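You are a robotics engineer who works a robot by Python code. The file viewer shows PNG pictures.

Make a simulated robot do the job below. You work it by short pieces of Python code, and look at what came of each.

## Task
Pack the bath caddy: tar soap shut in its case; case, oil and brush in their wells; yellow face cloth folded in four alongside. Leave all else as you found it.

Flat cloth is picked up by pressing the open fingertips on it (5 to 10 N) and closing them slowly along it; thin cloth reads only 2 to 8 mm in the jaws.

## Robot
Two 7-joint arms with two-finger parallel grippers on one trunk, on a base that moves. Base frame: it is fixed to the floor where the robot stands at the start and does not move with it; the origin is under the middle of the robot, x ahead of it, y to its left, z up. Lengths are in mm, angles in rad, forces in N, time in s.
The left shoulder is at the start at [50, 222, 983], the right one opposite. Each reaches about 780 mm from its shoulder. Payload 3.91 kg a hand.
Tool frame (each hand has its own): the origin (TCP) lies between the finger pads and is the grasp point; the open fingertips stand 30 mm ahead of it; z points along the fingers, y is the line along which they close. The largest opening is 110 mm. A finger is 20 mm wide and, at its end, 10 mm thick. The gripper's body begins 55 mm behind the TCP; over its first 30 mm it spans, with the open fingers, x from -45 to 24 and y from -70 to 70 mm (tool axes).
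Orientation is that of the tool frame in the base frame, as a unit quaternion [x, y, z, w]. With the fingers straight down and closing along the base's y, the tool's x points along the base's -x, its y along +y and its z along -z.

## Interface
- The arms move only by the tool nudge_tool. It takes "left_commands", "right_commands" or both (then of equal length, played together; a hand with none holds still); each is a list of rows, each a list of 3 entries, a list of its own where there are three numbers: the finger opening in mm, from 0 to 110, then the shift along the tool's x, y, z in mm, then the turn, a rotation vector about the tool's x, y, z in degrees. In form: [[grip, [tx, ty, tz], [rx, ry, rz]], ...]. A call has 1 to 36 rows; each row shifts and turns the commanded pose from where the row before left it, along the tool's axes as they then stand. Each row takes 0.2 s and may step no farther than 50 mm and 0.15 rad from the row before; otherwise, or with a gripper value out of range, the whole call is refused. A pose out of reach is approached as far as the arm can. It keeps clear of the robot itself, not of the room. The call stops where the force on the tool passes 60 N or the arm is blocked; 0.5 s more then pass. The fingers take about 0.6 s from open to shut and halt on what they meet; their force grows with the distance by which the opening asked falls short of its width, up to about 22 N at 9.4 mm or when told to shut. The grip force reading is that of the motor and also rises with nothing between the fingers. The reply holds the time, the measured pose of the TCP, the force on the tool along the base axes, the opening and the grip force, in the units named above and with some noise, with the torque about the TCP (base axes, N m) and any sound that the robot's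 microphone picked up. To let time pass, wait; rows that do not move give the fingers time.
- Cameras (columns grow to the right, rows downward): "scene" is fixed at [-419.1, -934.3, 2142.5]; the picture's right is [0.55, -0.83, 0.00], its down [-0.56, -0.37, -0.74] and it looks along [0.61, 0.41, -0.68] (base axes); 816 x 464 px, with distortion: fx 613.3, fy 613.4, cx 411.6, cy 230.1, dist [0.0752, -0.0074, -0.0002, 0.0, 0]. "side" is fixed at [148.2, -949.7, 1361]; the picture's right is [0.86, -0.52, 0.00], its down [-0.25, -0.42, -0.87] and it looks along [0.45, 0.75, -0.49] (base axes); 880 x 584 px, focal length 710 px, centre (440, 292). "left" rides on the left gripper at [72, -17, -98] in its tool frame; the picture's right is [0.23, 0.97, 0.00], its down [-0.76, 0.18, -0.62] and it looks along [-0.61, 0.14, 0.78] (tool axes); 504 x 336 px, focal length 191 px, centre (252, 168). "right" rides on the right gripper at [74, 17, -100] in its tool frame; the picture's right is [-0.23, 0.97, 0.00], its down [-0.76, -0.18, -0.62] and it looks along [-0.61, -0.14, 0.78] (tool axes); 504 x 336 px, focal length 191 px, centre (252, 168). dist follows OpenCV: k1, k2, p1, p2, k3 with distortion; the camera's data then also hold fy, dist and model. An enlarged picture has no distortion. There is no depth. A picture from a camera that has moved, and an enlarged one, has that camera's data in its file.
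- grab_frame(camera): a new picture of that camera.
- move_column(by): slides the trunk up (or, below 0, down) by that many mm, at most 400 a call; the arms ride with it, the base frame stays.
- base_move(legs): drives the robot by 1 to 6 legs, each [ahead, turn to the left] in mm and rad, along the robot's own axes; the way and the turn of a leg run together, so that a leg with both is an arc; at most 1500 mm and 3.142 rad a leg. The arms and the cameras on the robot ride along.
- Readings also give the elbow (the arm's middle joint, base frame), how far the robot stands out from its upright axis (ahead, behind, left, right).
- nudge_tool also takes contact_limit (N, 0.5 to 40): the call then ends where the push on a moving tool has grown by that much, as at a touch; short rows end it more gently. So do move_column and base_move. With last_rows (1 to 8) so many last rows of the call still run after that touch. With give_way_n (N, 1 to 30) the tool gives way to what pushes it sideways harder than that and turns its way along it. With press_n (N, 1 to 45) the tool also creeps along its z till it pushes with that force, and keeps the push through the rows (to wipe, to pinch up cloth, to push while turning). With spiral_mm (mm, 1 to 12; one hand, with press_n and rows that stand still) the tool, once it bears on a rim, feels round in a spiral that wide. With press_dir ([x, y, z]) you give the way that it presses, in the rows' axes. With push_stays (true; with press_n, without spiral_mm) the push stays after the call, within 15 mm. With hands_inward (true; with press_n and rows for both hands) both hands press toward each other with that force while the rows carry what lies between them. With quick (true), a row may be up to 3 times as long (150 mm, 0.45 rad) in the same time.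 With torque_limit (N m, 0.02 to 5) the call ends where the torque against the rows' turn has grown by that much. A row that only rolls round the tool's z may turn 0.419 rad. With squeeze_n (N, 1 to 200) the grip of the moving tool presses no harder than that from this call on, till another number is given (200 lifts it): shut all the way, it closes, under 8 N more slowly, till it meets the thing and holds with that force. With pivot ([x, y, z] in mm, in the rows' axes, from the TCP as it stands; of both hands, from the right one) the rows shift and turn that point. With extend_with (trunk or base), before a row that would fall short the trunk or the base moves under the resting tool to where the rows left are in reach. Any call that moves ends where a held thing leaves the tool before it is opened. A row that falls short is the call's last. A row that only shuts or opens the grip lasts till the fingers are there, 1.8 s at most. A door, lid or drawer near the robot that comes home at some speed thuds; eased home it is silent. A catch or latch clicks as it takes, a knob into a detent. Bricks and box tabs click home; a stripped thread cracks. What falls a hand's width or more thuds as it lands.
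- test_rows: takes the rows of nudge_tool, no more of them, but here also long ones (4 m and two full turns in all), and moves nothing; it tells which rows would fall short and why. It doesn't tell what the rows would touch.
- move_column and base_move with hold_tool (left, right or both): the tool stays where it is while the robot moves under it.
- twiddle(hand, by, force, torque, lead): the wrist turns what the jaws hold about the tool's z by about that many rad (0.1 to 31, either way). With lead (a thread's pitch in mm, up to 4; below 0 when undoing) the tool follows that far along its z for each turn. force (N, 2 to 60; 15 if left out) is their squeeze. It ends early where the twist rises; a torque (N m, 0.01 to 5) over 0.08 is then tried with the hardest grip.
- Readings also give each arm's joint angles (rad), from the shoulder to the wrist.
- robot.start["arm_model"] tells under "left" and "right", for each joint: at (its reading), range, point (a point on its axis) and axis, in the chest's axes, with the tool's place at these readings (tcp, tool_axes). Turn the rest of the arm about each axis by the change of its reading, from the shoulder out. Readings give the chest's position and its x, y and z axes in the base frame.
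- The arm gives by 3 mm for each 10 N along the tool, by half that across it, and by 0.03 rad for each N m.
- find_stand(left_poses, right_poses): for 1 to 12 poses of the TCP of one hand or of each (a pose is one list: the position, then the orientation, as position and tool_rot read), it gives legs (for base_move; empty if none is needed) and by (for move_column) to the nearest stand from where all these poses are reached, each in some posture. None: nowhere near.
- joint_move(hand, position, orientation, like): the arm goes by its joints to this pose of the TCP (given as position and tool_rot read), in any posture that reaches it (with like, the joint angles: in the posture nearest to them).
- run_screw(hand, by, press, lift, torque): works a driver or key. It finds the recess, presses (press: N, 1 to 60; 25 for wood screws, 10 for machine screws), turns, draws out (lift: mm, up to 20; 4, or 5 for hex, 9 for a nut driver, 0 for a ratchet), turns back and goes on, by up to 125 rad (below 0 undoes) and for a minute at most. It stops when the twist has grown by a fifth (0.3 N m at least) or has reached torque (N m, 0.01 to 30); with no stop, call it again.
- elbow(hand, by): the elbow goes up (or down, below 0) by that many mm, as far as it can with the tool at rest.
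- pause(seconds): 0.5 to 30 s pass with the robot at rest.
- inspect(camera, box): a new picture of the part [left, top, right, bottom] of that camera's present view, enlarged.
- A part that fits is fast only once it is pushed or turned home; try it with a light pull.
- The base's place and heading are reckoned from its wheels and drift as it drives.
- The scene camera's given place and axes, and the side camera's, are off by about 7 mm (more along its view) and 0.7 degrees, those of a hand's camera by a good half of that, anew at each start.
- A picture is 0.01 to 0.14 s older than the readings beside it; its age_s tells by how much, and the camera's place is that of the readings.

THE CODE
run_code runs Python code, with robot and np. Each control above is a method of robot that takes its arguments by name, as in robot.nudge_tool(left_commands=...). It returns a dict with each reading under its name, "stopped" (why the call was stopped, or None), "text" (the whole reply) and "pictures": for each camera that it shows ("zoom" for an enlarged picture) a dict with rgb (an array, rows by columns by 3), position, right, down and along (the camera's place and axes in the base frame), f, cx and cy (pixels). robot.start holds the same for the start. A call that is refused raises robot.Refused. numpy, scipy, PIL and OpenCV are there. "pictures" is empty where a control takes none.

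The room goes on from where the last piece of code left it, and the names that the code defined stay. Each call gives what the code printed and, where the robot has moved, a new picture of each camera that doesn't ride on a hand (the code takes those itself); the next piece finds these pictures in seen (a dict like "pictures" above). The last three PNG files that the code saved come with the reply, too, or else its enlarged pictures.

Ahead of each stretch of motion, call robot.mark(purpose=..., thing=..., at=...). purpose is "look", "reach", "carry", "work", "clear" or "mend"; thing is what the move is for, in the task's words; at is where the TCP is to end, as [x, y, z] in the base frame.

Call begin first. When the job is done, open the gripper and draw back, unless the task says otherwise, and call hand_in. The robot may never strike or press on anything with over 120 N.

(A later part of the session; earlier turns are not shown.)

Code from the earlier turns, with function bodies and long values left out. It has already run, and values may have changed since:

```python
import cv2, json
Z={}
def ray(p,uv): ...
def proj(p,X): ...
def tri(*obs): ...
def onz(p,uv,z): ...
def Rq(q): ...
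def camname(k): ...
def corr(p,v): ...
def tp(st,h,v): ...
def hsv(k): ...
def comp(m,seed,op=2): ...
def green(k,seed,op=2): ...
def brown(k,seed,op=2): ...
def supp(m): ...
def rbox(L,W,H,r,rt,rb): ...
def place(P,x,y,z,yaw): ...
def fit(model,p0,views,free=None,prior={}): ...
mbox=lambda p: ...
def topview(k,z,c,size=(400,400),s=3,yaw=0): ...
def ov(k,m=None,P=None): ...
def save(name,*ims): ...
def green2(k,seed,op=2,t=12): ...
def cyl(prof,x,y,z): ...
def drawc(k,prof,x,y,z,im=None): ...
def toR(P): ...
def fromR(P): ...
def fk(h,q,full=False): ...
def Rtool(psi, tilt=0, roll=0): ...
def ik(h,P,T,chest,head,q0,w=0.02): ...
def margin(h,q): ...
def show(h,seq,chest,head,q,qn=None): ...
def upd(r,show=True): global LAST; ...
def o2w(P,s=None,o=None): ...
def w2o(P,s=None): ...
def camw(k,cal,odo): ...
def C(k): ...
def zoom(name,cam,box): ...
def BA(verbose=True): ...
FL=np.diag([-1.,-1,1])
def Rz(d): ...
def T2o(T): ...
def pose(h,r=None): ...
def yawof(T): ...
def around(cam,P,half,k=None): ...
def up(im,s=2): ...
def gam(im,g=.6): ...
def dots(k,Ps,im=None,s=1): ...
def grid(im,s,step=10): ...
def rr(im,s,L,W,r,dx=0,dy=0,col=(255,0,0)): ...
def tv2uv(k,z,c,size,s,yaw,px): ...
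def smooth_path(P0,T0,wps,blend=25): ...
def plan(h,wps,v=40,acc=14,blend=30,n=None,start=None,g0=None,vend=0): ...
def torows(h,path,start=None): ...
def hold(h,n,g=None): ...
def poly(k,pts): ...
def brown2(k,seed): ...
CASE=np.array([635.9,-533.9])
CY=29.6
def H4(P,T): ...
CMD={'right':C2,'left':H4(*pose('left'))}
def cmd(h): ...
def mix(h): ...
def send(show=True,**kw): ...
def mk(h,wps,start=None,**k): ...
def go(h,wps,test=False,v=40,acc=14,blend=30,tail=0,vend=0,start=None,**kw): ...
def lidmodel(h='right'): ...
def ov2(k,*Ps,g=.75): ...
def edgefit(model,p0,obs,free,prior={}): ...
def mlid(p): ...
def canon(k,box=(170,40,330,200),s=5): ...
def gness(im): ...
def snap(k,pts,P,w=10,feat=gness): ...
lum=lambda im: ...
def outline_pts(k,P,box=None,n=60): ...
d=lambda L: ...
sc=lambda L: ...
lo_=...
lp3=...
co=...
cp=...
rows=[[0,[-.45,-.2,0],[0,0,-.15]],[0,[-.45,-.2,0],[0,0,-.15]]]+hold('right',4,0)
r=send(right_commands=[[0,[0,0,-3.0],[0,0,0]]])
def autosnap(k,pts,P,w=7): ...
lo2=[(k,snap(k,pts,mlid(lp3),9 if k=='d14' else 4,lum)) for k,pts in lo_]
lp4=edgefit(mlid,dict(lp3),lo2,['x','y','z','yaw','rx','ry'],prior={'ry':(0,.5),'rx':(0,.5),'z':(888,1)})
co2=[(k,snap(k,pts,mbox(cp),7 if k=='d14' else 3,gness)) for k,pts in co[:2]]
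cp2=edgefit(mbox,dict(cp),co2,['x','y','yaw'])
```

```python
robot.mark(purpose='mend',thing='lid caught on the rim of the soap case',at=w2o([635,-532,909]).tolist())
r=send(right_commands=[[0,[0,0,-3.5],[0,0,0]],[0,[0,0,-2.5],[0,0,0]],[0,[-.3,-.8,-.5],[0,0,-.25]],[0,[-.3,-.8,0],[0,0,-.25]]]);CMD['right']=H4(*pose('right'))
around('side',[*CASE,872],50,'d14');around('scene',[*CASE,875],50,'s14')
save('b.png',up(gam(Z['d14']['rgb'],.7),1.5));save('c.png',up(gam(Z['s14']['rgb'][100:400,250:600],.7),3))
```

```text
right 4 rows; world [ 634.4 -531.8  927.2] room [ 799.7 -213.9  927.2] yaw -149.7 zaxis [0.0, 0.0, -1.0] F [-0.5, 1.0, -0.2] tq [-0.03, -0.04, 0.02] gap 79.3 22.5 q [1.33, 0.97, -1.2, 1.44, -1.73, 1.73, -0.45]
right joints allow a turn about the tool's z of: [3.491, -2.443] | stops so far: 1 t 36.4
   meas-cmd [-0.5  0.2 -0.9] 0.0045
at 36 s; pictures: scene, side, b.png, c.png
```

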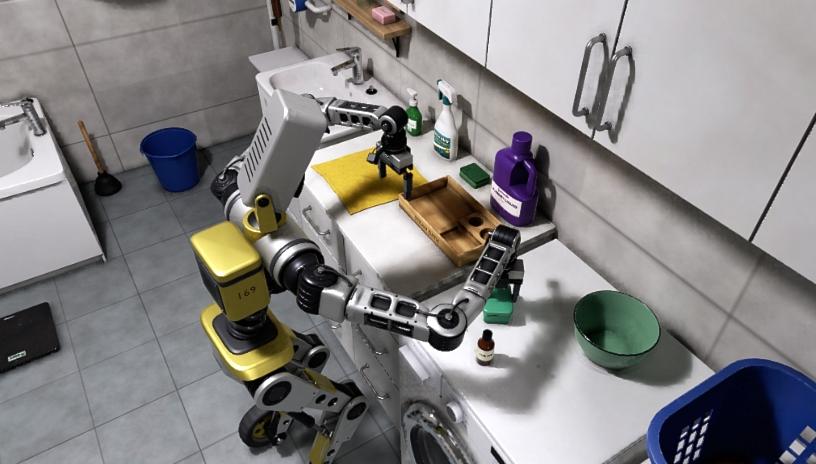

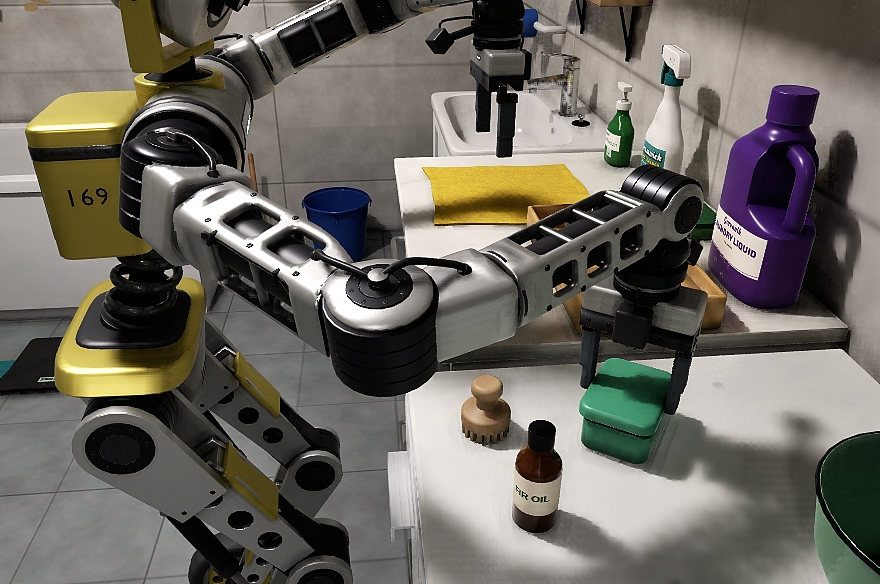

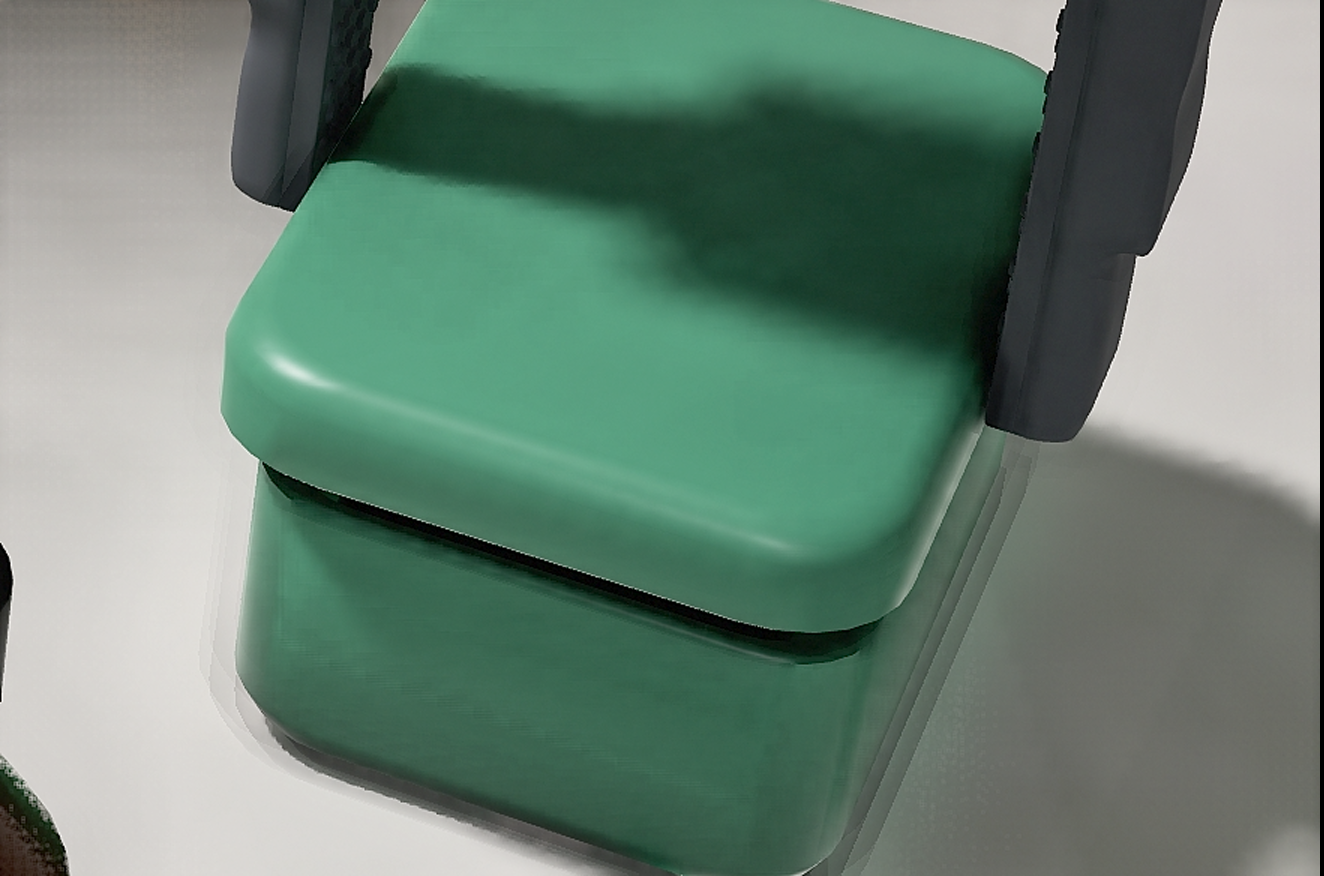

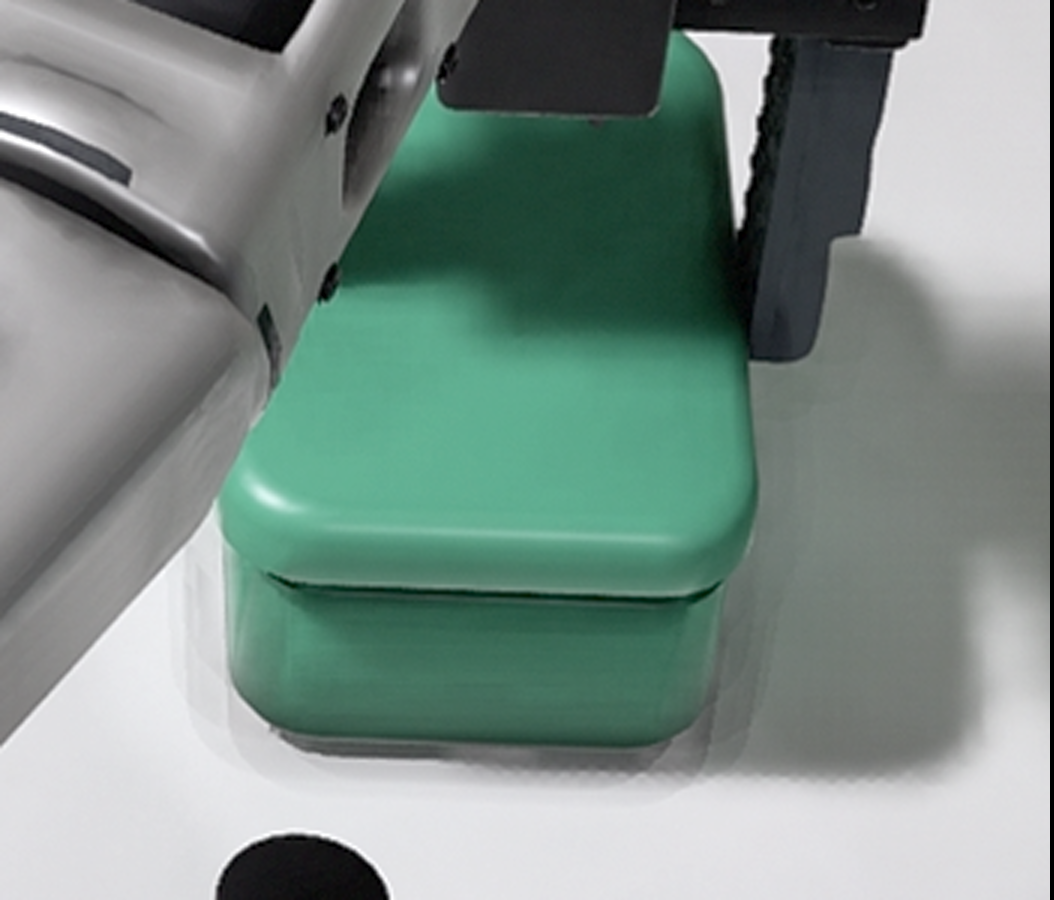

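```python
lo_=[('d14',d([(420,10),(380,75),(280,235),(238,303),(224,350),(220,405),(245,448),(320,489),(490,544),(640,594),(750,628),(810,632),(880,619),(850,7),(920,27),(990,47),(1030,66),(920,570),(975,440)])),
('s14',sc([(218,500),(758,500),(752,390),(728,130),(715,70),(685,35),(330,585),(500,591),(670,597),(738,568),(245,553)]))]
lp4=edgefit(mlid,dict(lp3,z=892),lo_,['x','y','z','yaw','rx','ry'],prior={'ry':(0,.3),'rx':(0,.3),'z':(891.8,.3)})
co=[('d14',d([(259,470),(247,570),(236,660),(262,712),(320,748),(480,804),(620,853),(690,874),(830,858),(860,812)])),
('s14',sc([(224,590),(229,660),(265,718),(350,735),(500,741),(640,745),(702,712),(716,660),(722,610)]))]
cp2=edgefit(mbox,dict(cp),co,['x','y','yaw'])
print('lid-case (along, left)',Rz(-CY)@np.r_[lp4['x']-cp2['x'],lp4['y']-cp2['y'],lp4['z']-cp2['z']-cp2['H']])
for uv in d([(345,503),(560,575),(740,636)]): print('rim inner',Rz(-cp2['yaw'])@(onz(C('d14'),uv,886.2)-[cp2['x'],cp2['y'],0]))
for uv in d([(320,489),(490,544),(640,594),(720,620)]): print('lid lower edge',Rz(-cp2['yaw'])@(onz(C('d14'),uv,891.8)-[cp2['x'],cp2['y'],0]))
save('b.png',ov2('d14',mlid(lp4),mbox(cp2)),ov2('s14',mlid(lp4),mbox(cp2)))
```

```text
{'x': 633.9, 'y': -531.64, 'z': 892.28, 'yaw': 30.37, 'rx': 0.04, 'ry': -0.05, 'L': 107.1, 'W': 79.33, 'H': 13.44} res [-0.0, -0.0, 0.2, 0.3, 0.1, 0.1, -0.2, 0.1, 0.1, 0.3, 0.1, -0.6, -0.2, 0.3, 0.2, 0.2, -0.2, 0.3, 0.1, -0.3, -0.2, 0.2, 0.4, -0.2, -0.4, 0.2, 0.1, 0.1, -0.2, -0.5, -0.1, 0.0, 0.5]
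{'x': 635.08, 'y': -532.8, 'z': 847.53, 'yaw': 30.21, 'L': 99.33, 'W': 72.01, 'H': 38.62, 'r': 12.06, 'rt': 1.0, 'rb': 7.48} res [0.2, 0.2, 0.5, -0.1, -0.0, 0.2, 0.3, -0.0, 0.1, 0.7, 0.4, 0.2, -0.3, -0.2, -0.2, -0.3, 0.4, 0.4, -0.0]
lid-case (along, left) [-0.5  1.6  6.1]
rim inner [-47.3  23.7 886.2]
rim inner [-47.7  -1.7 886.2]
rim inner [-48.1 -22.5 886.2]
lid lower edge [-53.2  25.3 891.8]
lid lower edge [-53.2   5.4 891.8]
lid lower edge [-53.4 -11.9 891.8]
lid lower edge [-53.4 -20.9 891.8]
at 36 s; pictures: b.png
```

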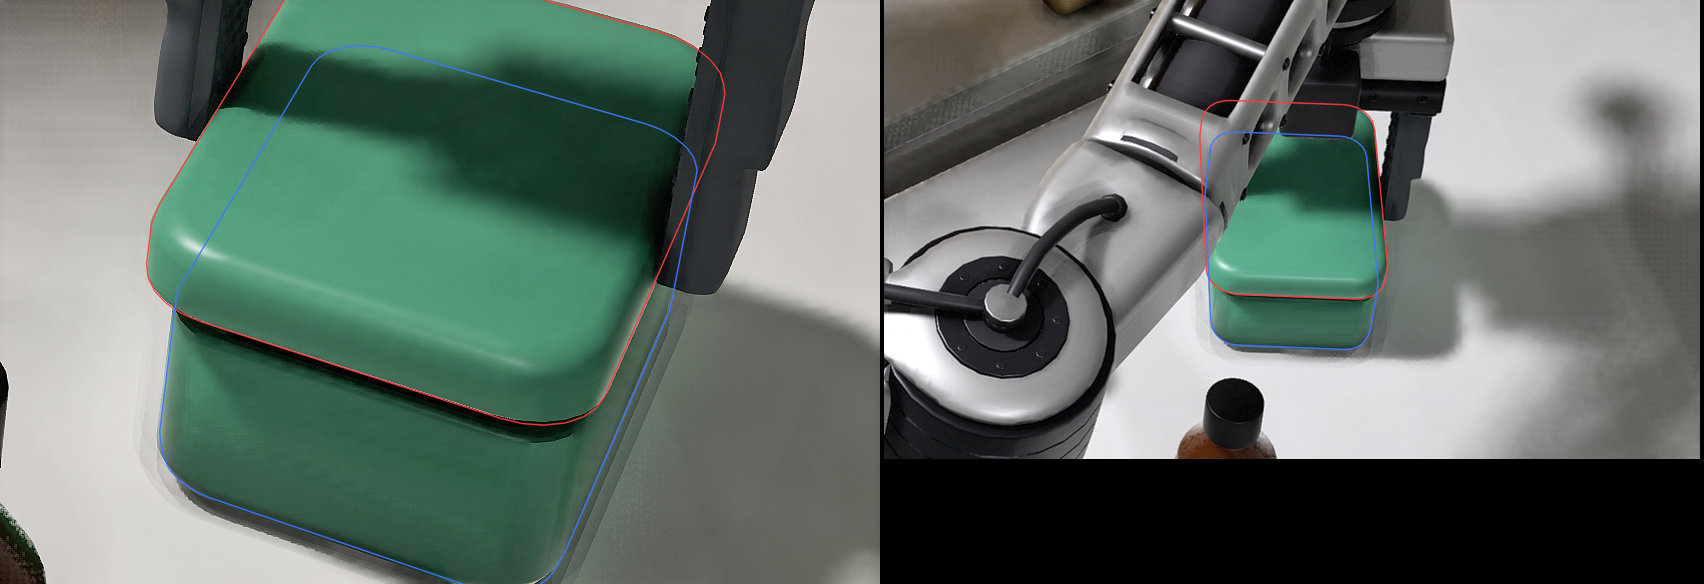

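```python
robot.mark(purpose='work',thing='press the lid onto the soap case',at=w2o([635,-532.5,909]).tolist())
rows=[[0,[-.25,.5,1.0],[0,0,.15]],[0,[-.25,.5,1.2],[0,0,.15]]]+[[0,[0,0,2.0],[0,0,0]] for _ in range(10)]
r=send(right_commands=rows,contact_limit=6);CMD['right']=H4(*pose('right'))
around('side',[*CASE,872],50,'d14');around('right',[*CASE,890],80,'r14')
save('b.png',ov2('d14',mlid(dict(lp4,x=cp2['x'],y=cp2['y'],z=876)),mbox(cp2)),up(Z['r14']['rgb'],1.7))
```

```text
right 12 rows; world [ 635.9 -532.8  911.8] room [ 801.5 -214.2  911.8] yaw -149.7 zaxis [-0.001, 0.002, -1.0] F [0.1, -0.4, 0.7] tq [0.04, 0.0, -0.04] gap 79.3 22.1 q [1.31, 0.96, -1.2, 1.42, -1.74, 1.7, -0.46]
right joints allow a turn about the tool's z of: [3.491, -2.443] | stops so far: 1 | stopped in row 12 (right hand): the force on the tool changed by as much as was asked; the commanded pose now lies on the row's line, as far along as the tool got t 39.2
at 39 s; pictures: scene, side, b.png
```

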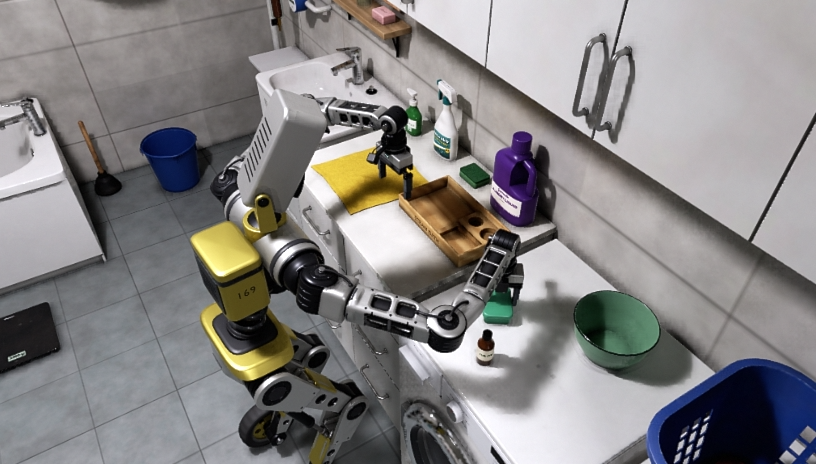

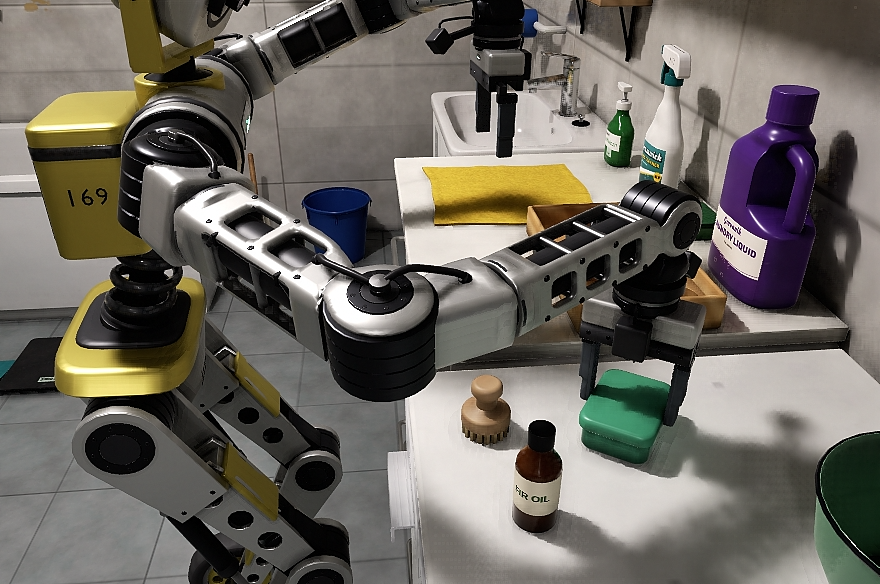

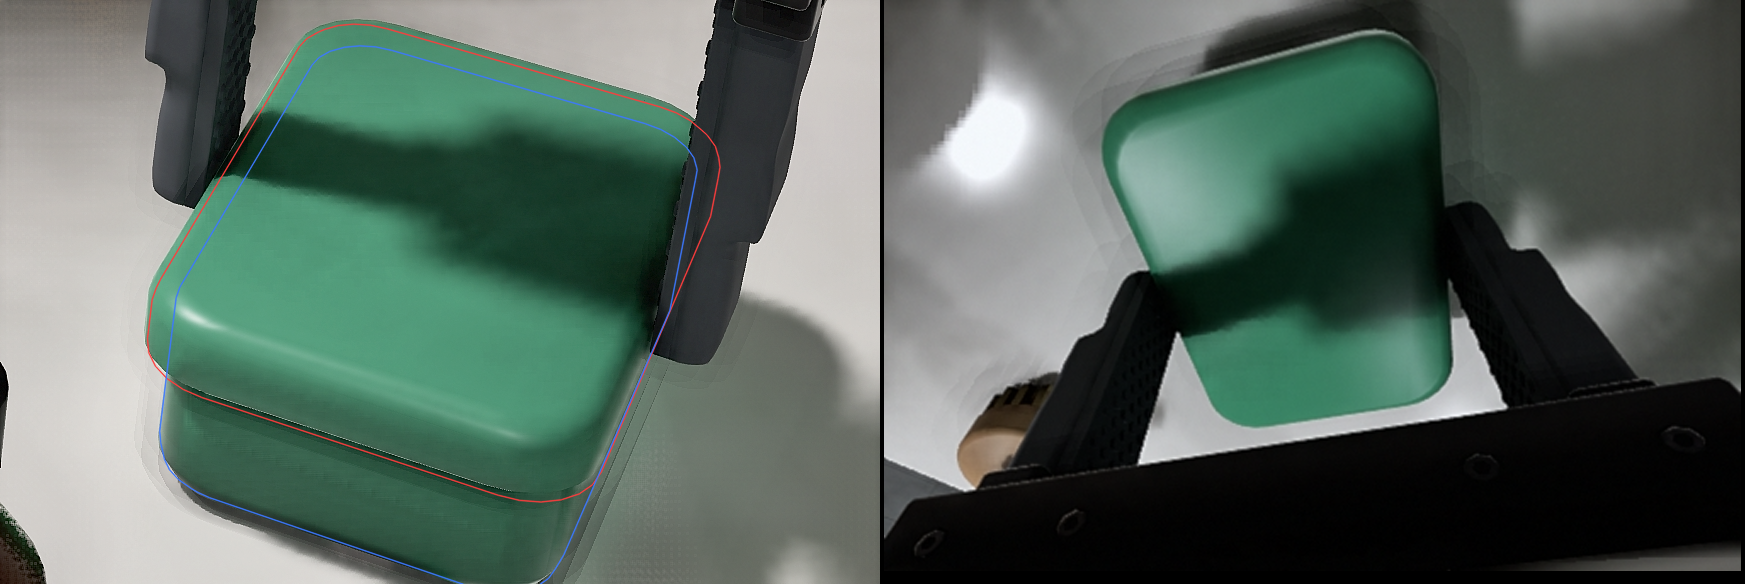

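```python
r=send(right_commands=hold('right',6,0),press_n=25)
around('side',[*CASE,872],50,'d14');around('right',[*CASE,890],80,'r15')
save('b.png',ov2('d14',mlid(dict(lp4,x=cp2['x'],y=cp2['y'],z=876)),mbox(cp2)),up(Z['r15']['rgb'],1.7))
```

```text
right 6 rows; world [ 635.1 -532.1  910.6] room [ 800.5 -213.9  910.6] yaw -149.8 zaxis [0.008, 0.002, -1.0] F [-1.2, -0.4, 24.1] tq [0.11, 0.2, 0.0] gap 79.3 21.8 q [1.3, 0.96, -1.2, 1.42, -1.74, 1.68, -0.46]
left_mean force: [0.05, 0.11, 0.19] | right_mean force: [-1.04, -0.48, 17.97] | right joints allow a turn about the tool's z of: [3.491, -2.443] | heard: snap | stops so far: 1 t 40.5
at 41 s; pictures: scene, side, b.png
```

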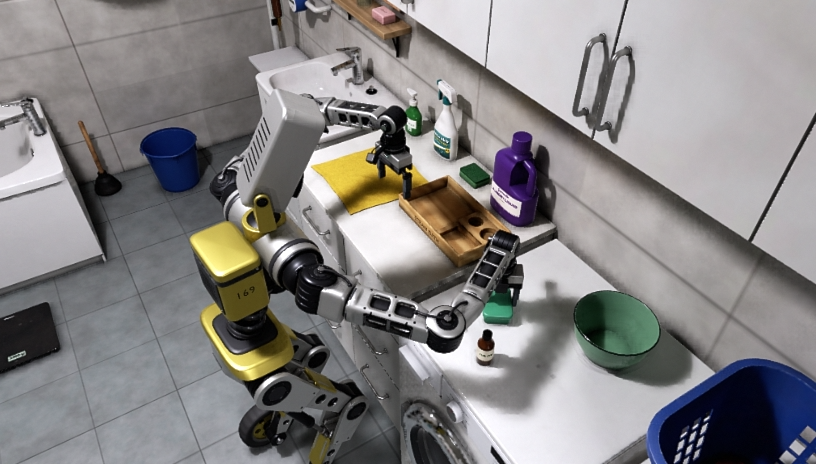

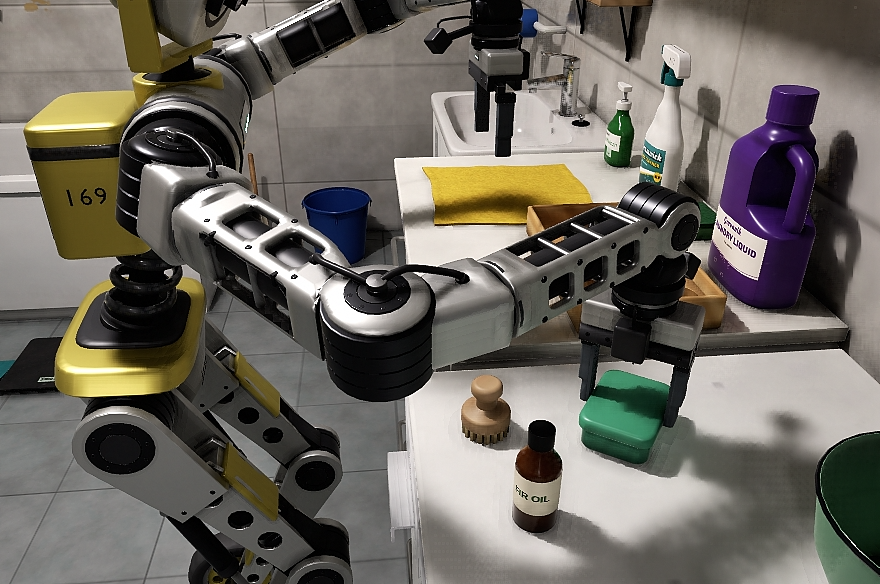

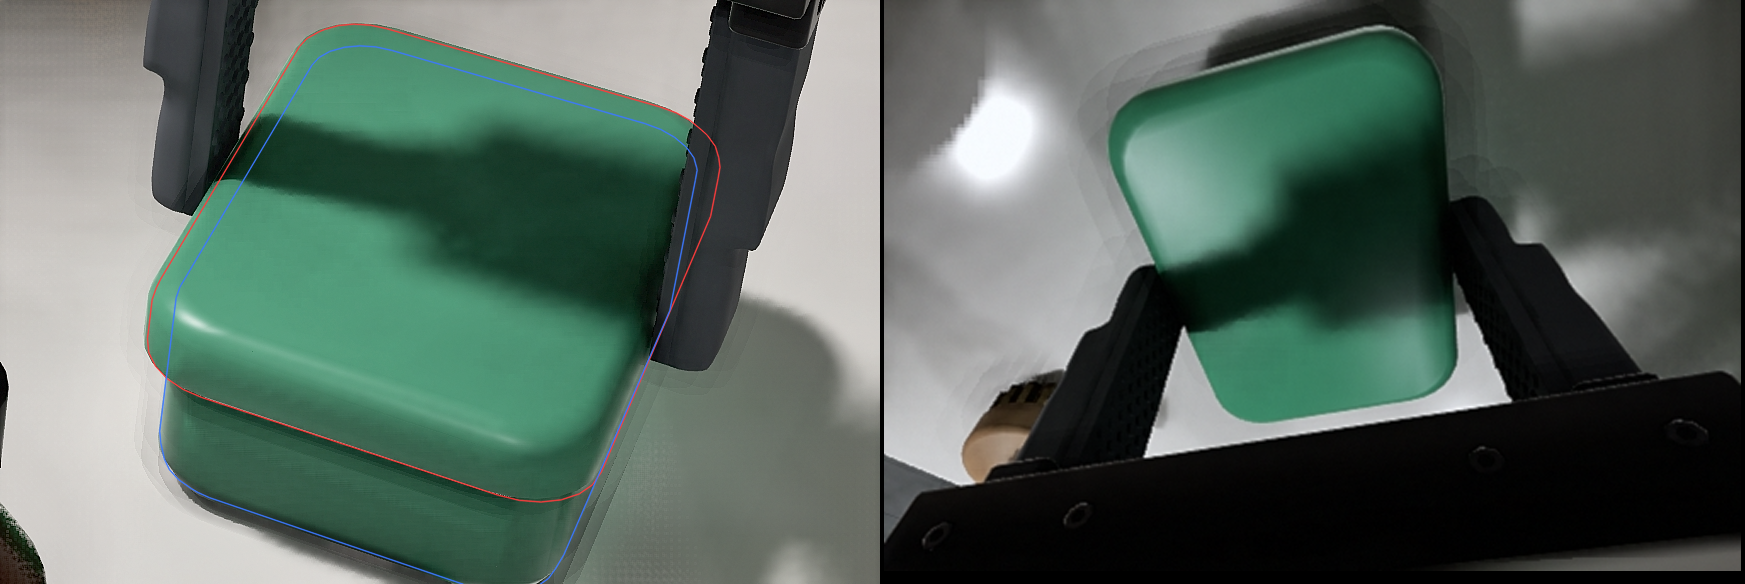

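```python
robot.mark(purpose='work',thing='light pull to check the lid of the soap case',at=w2o([635,-532.5,930]).tolist())
r=send(right_commands=[[0,[0,0,-z],[0,0,0]] for z in(4,6,7,6,4)]+hold('right',2,0));CMD['right']=H4(pose('right')[0],Rtool(30.25)@FL)
around('side',[*CASE,885],55,'d14');around('right',[*CASE,905],85,'r16')
a,b=canon('r15',(160,50,350,210),3),canon('r16',(160,50,350,210),3)
im=np.stack([np.clip(gness(a)*1500,0,255),np.clip(gness(b)*1500,0,255),np.clip(gness(b)*1500,0,255)],-1).astype(np.uint8)
save('b.png',gam(Z['d14']['rgb'],.7),im)
def tvr(k,z,c,size,s): return topview(k,z,fromR([c[0],c[1],0])[:2],size,s,-25)
save('c.png',*[grid(tvr(k,881,(860,40),(180,140),4),4) for k in('s8','d2')])
```

```text
right 7 rows; world [ 635.5 -532.6  924.6] room [ 801.  -214.1  924.6] yaw -149.6 zaxis [0.0, 0.0, -1.0] F [0.2, 0.4, -2.3] tq [-0.01, 0.0, -0.01] gap 79.3 22.6 q [1.33, 0.96, -1.19, 1.43, -1.74, 1.72, -0.45]
left_mean force: [-0.13, 0.16, 0.35] | right_mean force: [-0.19, 0.29, -1.69] | right joints allow a turn about the tool's z of: [3.491, -2.443] | stops so far: 1 t 42.0
at 42 s; pictures: scene, side, b.png, c.png
```

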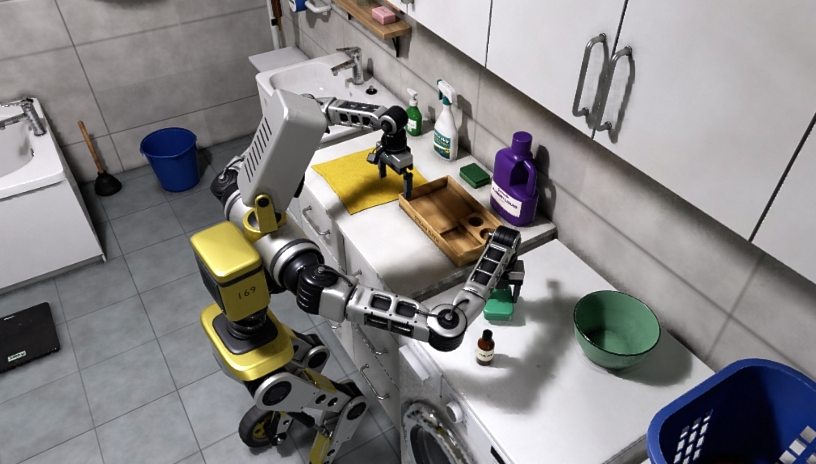

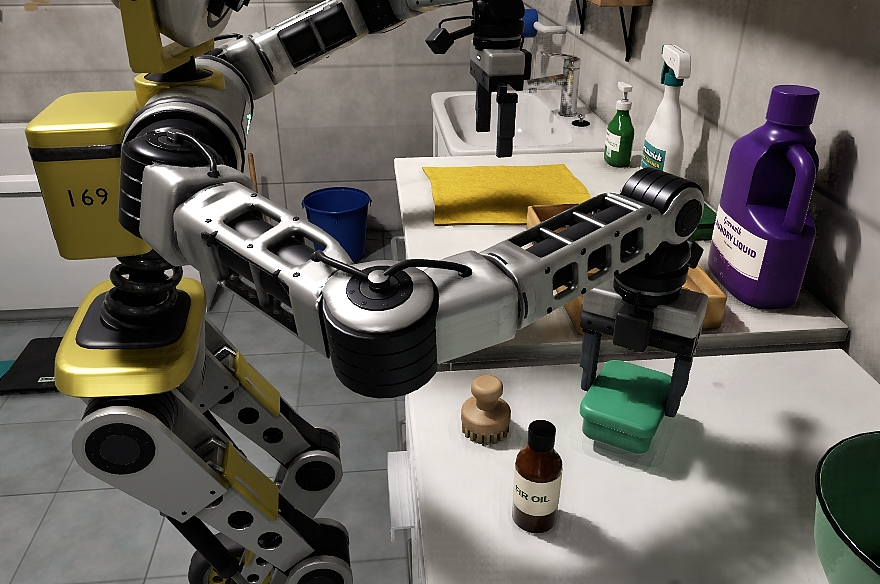

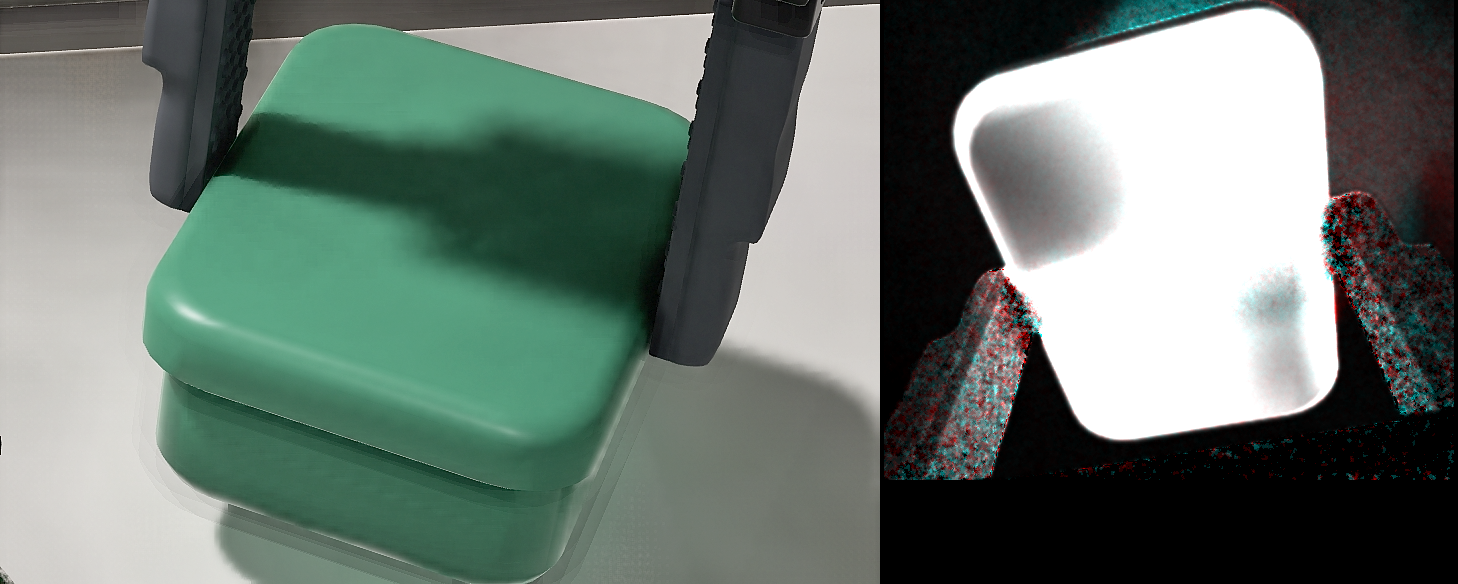

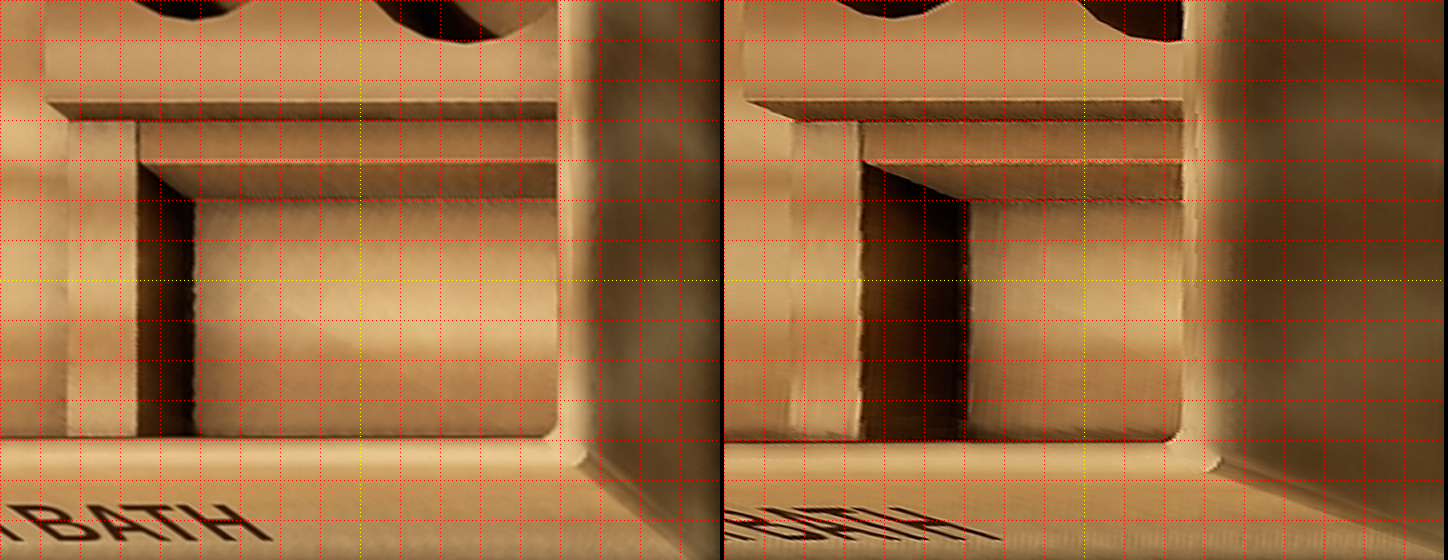

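```python
def both(wl,wr,v=40,acc=14,blend=30,tail=0,n=None):
    nl=len(plan('left',wl,v,acc,blend,start=cmd('left')));nr=len(plan('right',wr,v,acc,blend,start=cmd('right')));n=n or max(nl,nr)
    L=mk('left',wl,v=v,acc=acc,blend=blend,n=n);R=mk('right',wr,v=v,acc=acc,blend=blend,n=n)
    return dict(left_commands=L+hold('left',tail,L[-1][0]),right_commands=R+hold('right',tail,R[-1][0]))
P,T=cmd('right');Tw=Rtool(65)@FL;WELL=fromR([851,42,0])[:2]
wr=[([P[0],P[1],992],T),([*WELL,995],Tw),([*WELL,958],Tw)]
wl=[(fromR([680,290,1075]),Rtool(68),85),(fromR([660,390,1060]),Rtool(-25,12)@FL,60)]
kw=both(wl,wr,v=39,acc=14,blend=30);print(len(kw['left_commands']),robot.test_rows(**kw)['text'])
```

```text
25 every row is in reach
at 42 s; pictures: scene, side
```

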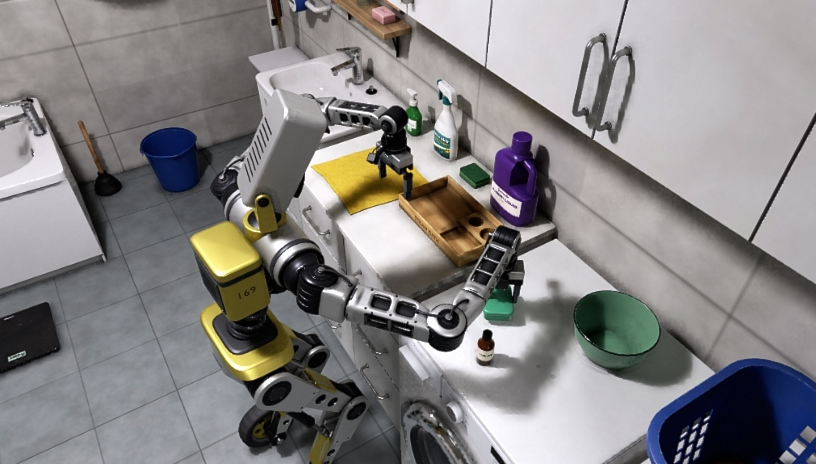

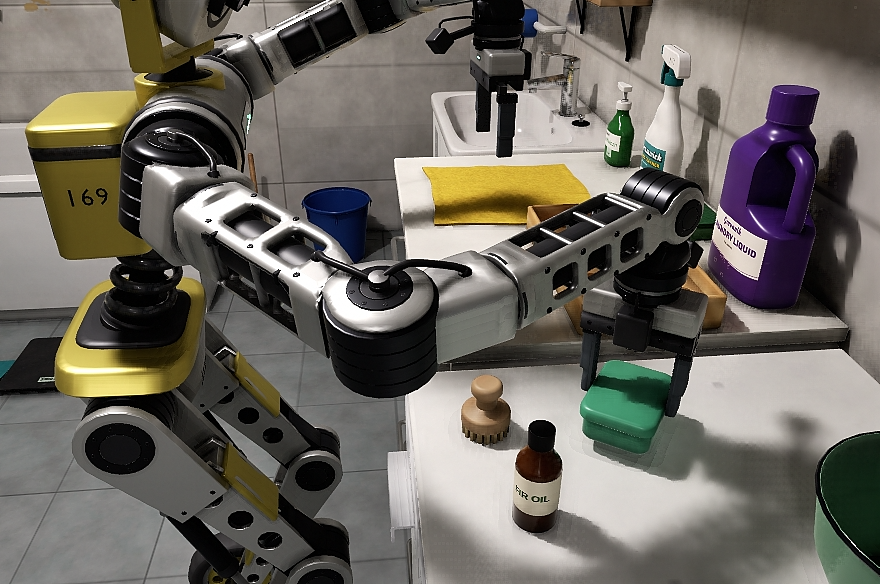

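```python
robot.mark(purpose='carry',thing='soap case to its well in the caddy',at=w2o([*WELL,940]).tolist())
r=send(**kw)
around('side',[*WELL,895],65,'d15');around('right',[*WELL,900],110,'r17');around('scene',[*WELL,890],70,'s15')
def heldcase():
    P,T=pose('right');f=lambda M,z:(M+[-.35,.4,z])*[1,-1,-1]@T.T+P
    return f(rbox(107.1,79.3,13.4,13.8,4.1,.7),-34.6),f(rbox(99.3,72,38.6,12,1,7.5),-63)
def lines(k,im,segs,col=(0,255,255)):
    for a,b in segs:
        u=proj(C(k),fromR(np.array([a,b],float)));cv2.line(im,tuple(np.round(u[0]*8).astype(int)),tuple(np.round(u[1]*8).astype(int)),col,1,cv2.LINE_AA,3)
    return im
segs=[((889.5,-12,881),(889.5,95.7,881)),((805,95.7,881),(889.5,95.7,881)),((805,-30,909),(805,200,909))]
save('b.png',lines('d15',ov2('d15',*heldcase()),segs),lines('s15',ov2('s15',*heldcase()),segs));save('c.png',up(lines('r17',ov2('r17',*heldcase()),segs),2))
```

```text
left 25 rows; world [ 763.6   74.7 1060. ] room [ 660.5  390.4 1060. ] yaw 155.0 zaxis [0.192, -0.088, -0.977] F [-0.4, -0.1, 0.7] tq [-0.01, 0.0, -0.02] gap 60.4 0.1 q [2.19, 1.07, -1.85, 2.0, -1.35, 1.55, 0.81]
right 25 rows; world [ 788.7 -322.   957.2] room [850.8  41.5 957.2] yaw -115.0 zaxis [0.003, -0.001, -1.0] F [-0.6, -0.9, -1.5] tq [-0.01, -0.03, 0.01] gap 79.3 22.2 q [1.52, 0.25, -1.34, 0.98, -1.74, 1.73, -0.77]
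left joints allow a turn about the tool's z of: [3.84, -2.269] | right joints allow a turn about the tool's z of: [3.84, -2.094] | stops so far: 1 t 47.6
   meas-cmd [ 0.6  0.1 -0. ] 0.004
   meas-cmd [-0.3 -0.4 -0.8] 0.0029
at 48 s; pictures: scene, side, b.png, c.png
```

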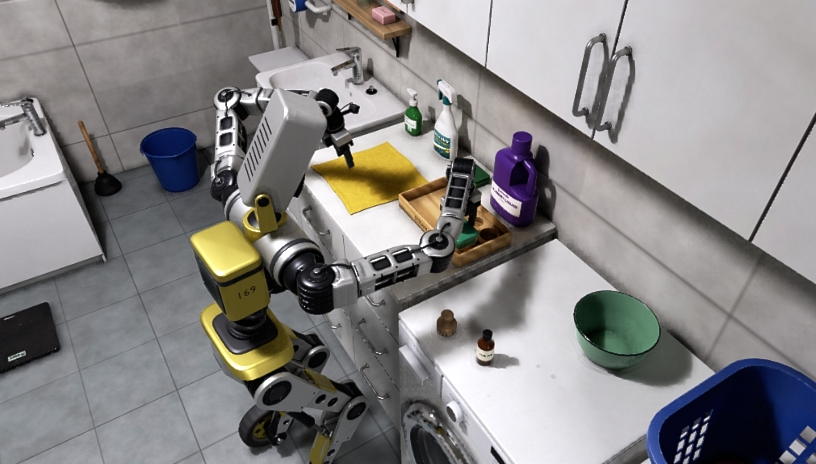

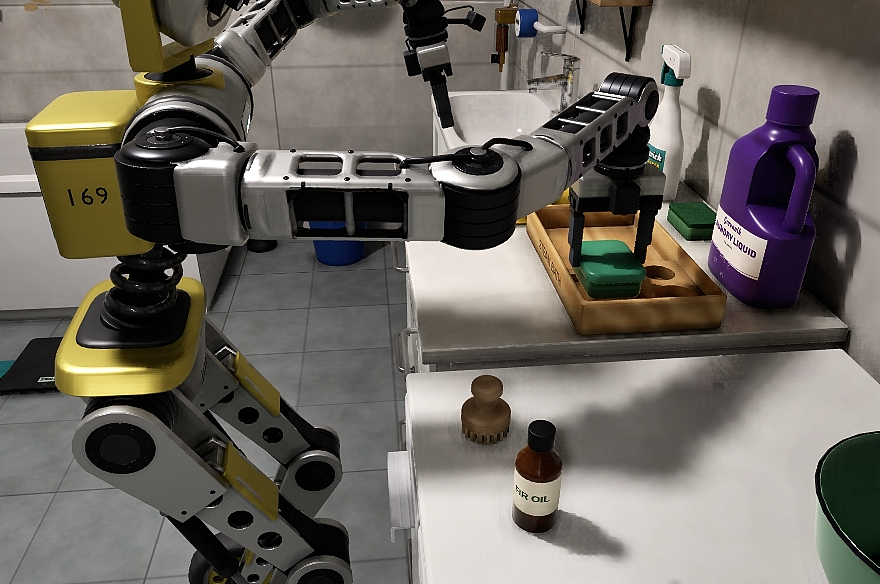

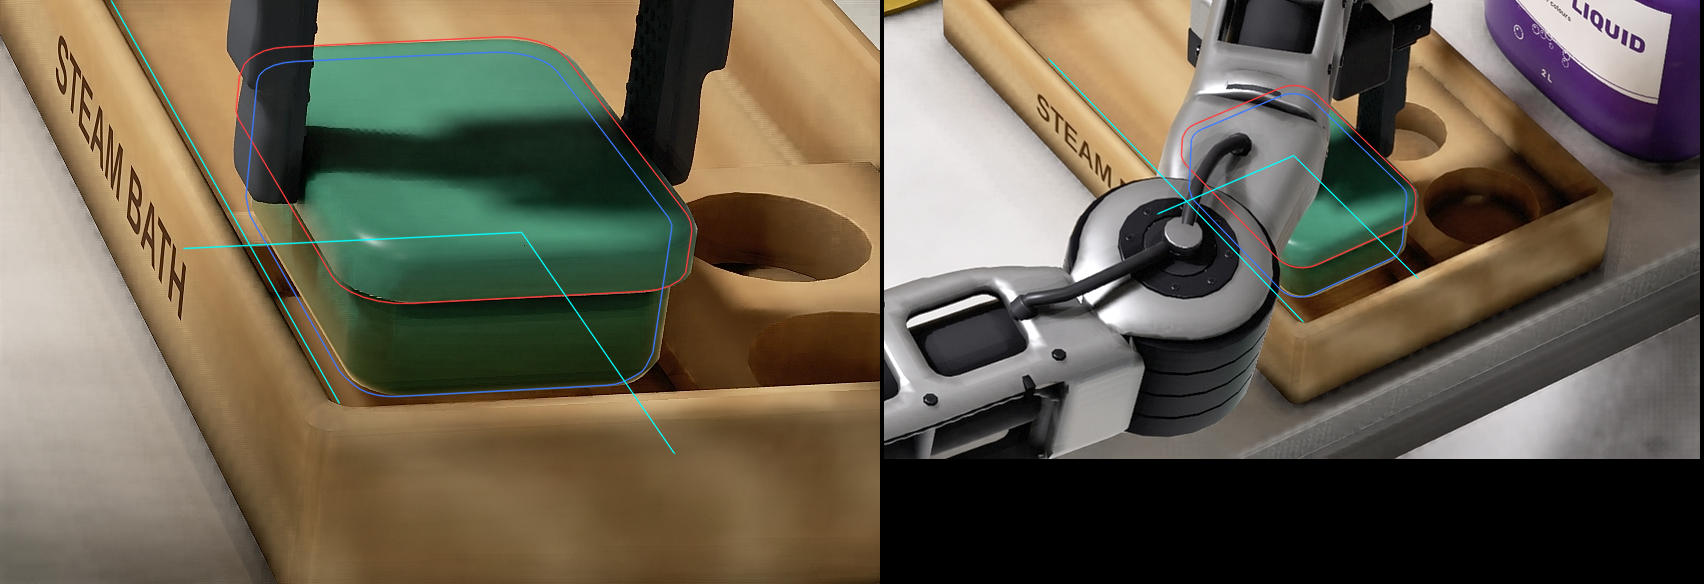

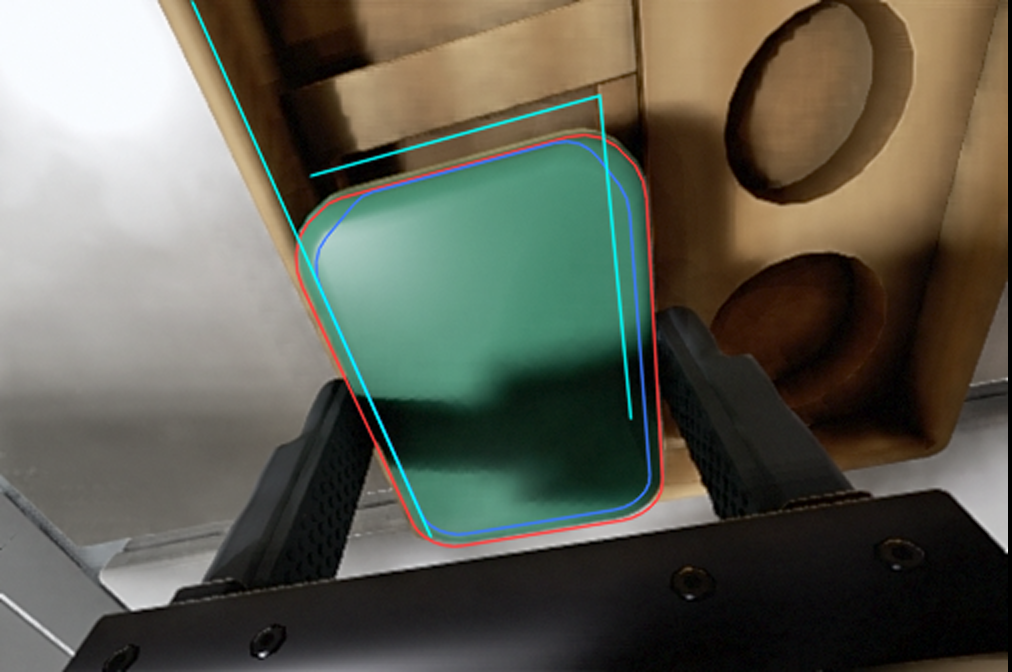

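```python
zoom('r18','right',[150,0,402,168]);zoom('r19','right',[260,30,440,200])
save('c.png',grid(gam(tvr('r18',881,(860,100),(100,160),4),.6),4),grid(gam(tvr('r19',886.5,(945,50),(160,120),4),.6),4),grid(gam(tvr('s8',886.5,(945,50),(160,120),4),.8),4))
```

```text
at 48 s; pictures: c.png
```

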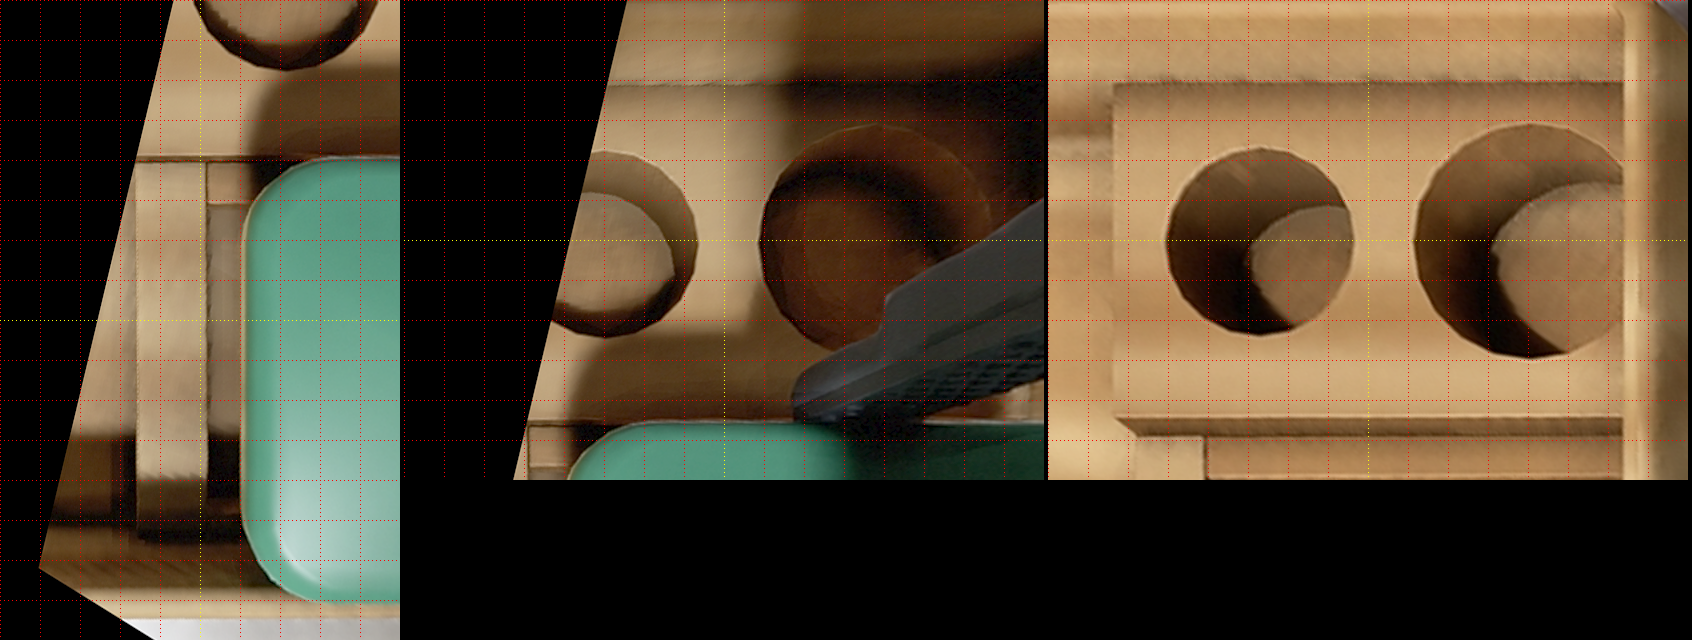

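```python
around('right',fromR([812,92,881]),15,'r20');around('right',fromR([890,95,881]),15,'r21')
save('c.png',grid(gam(tvr('r20',881,(815,100),(50,50),12),.4),12,5),grid(gam(tvr('r21',881,(890,100),(50,50),12),.6),12,5));save('b.png',up(gam(Z['r20']['rgb'],.4),2))
print(C('r20')['position'],toR(C('r20')['position']))
```

```text
[ 833.4 -261.2 1056.5] [ 865.7  115.5 1056.5]
at 48 s; pictures: c.png, b.png
```

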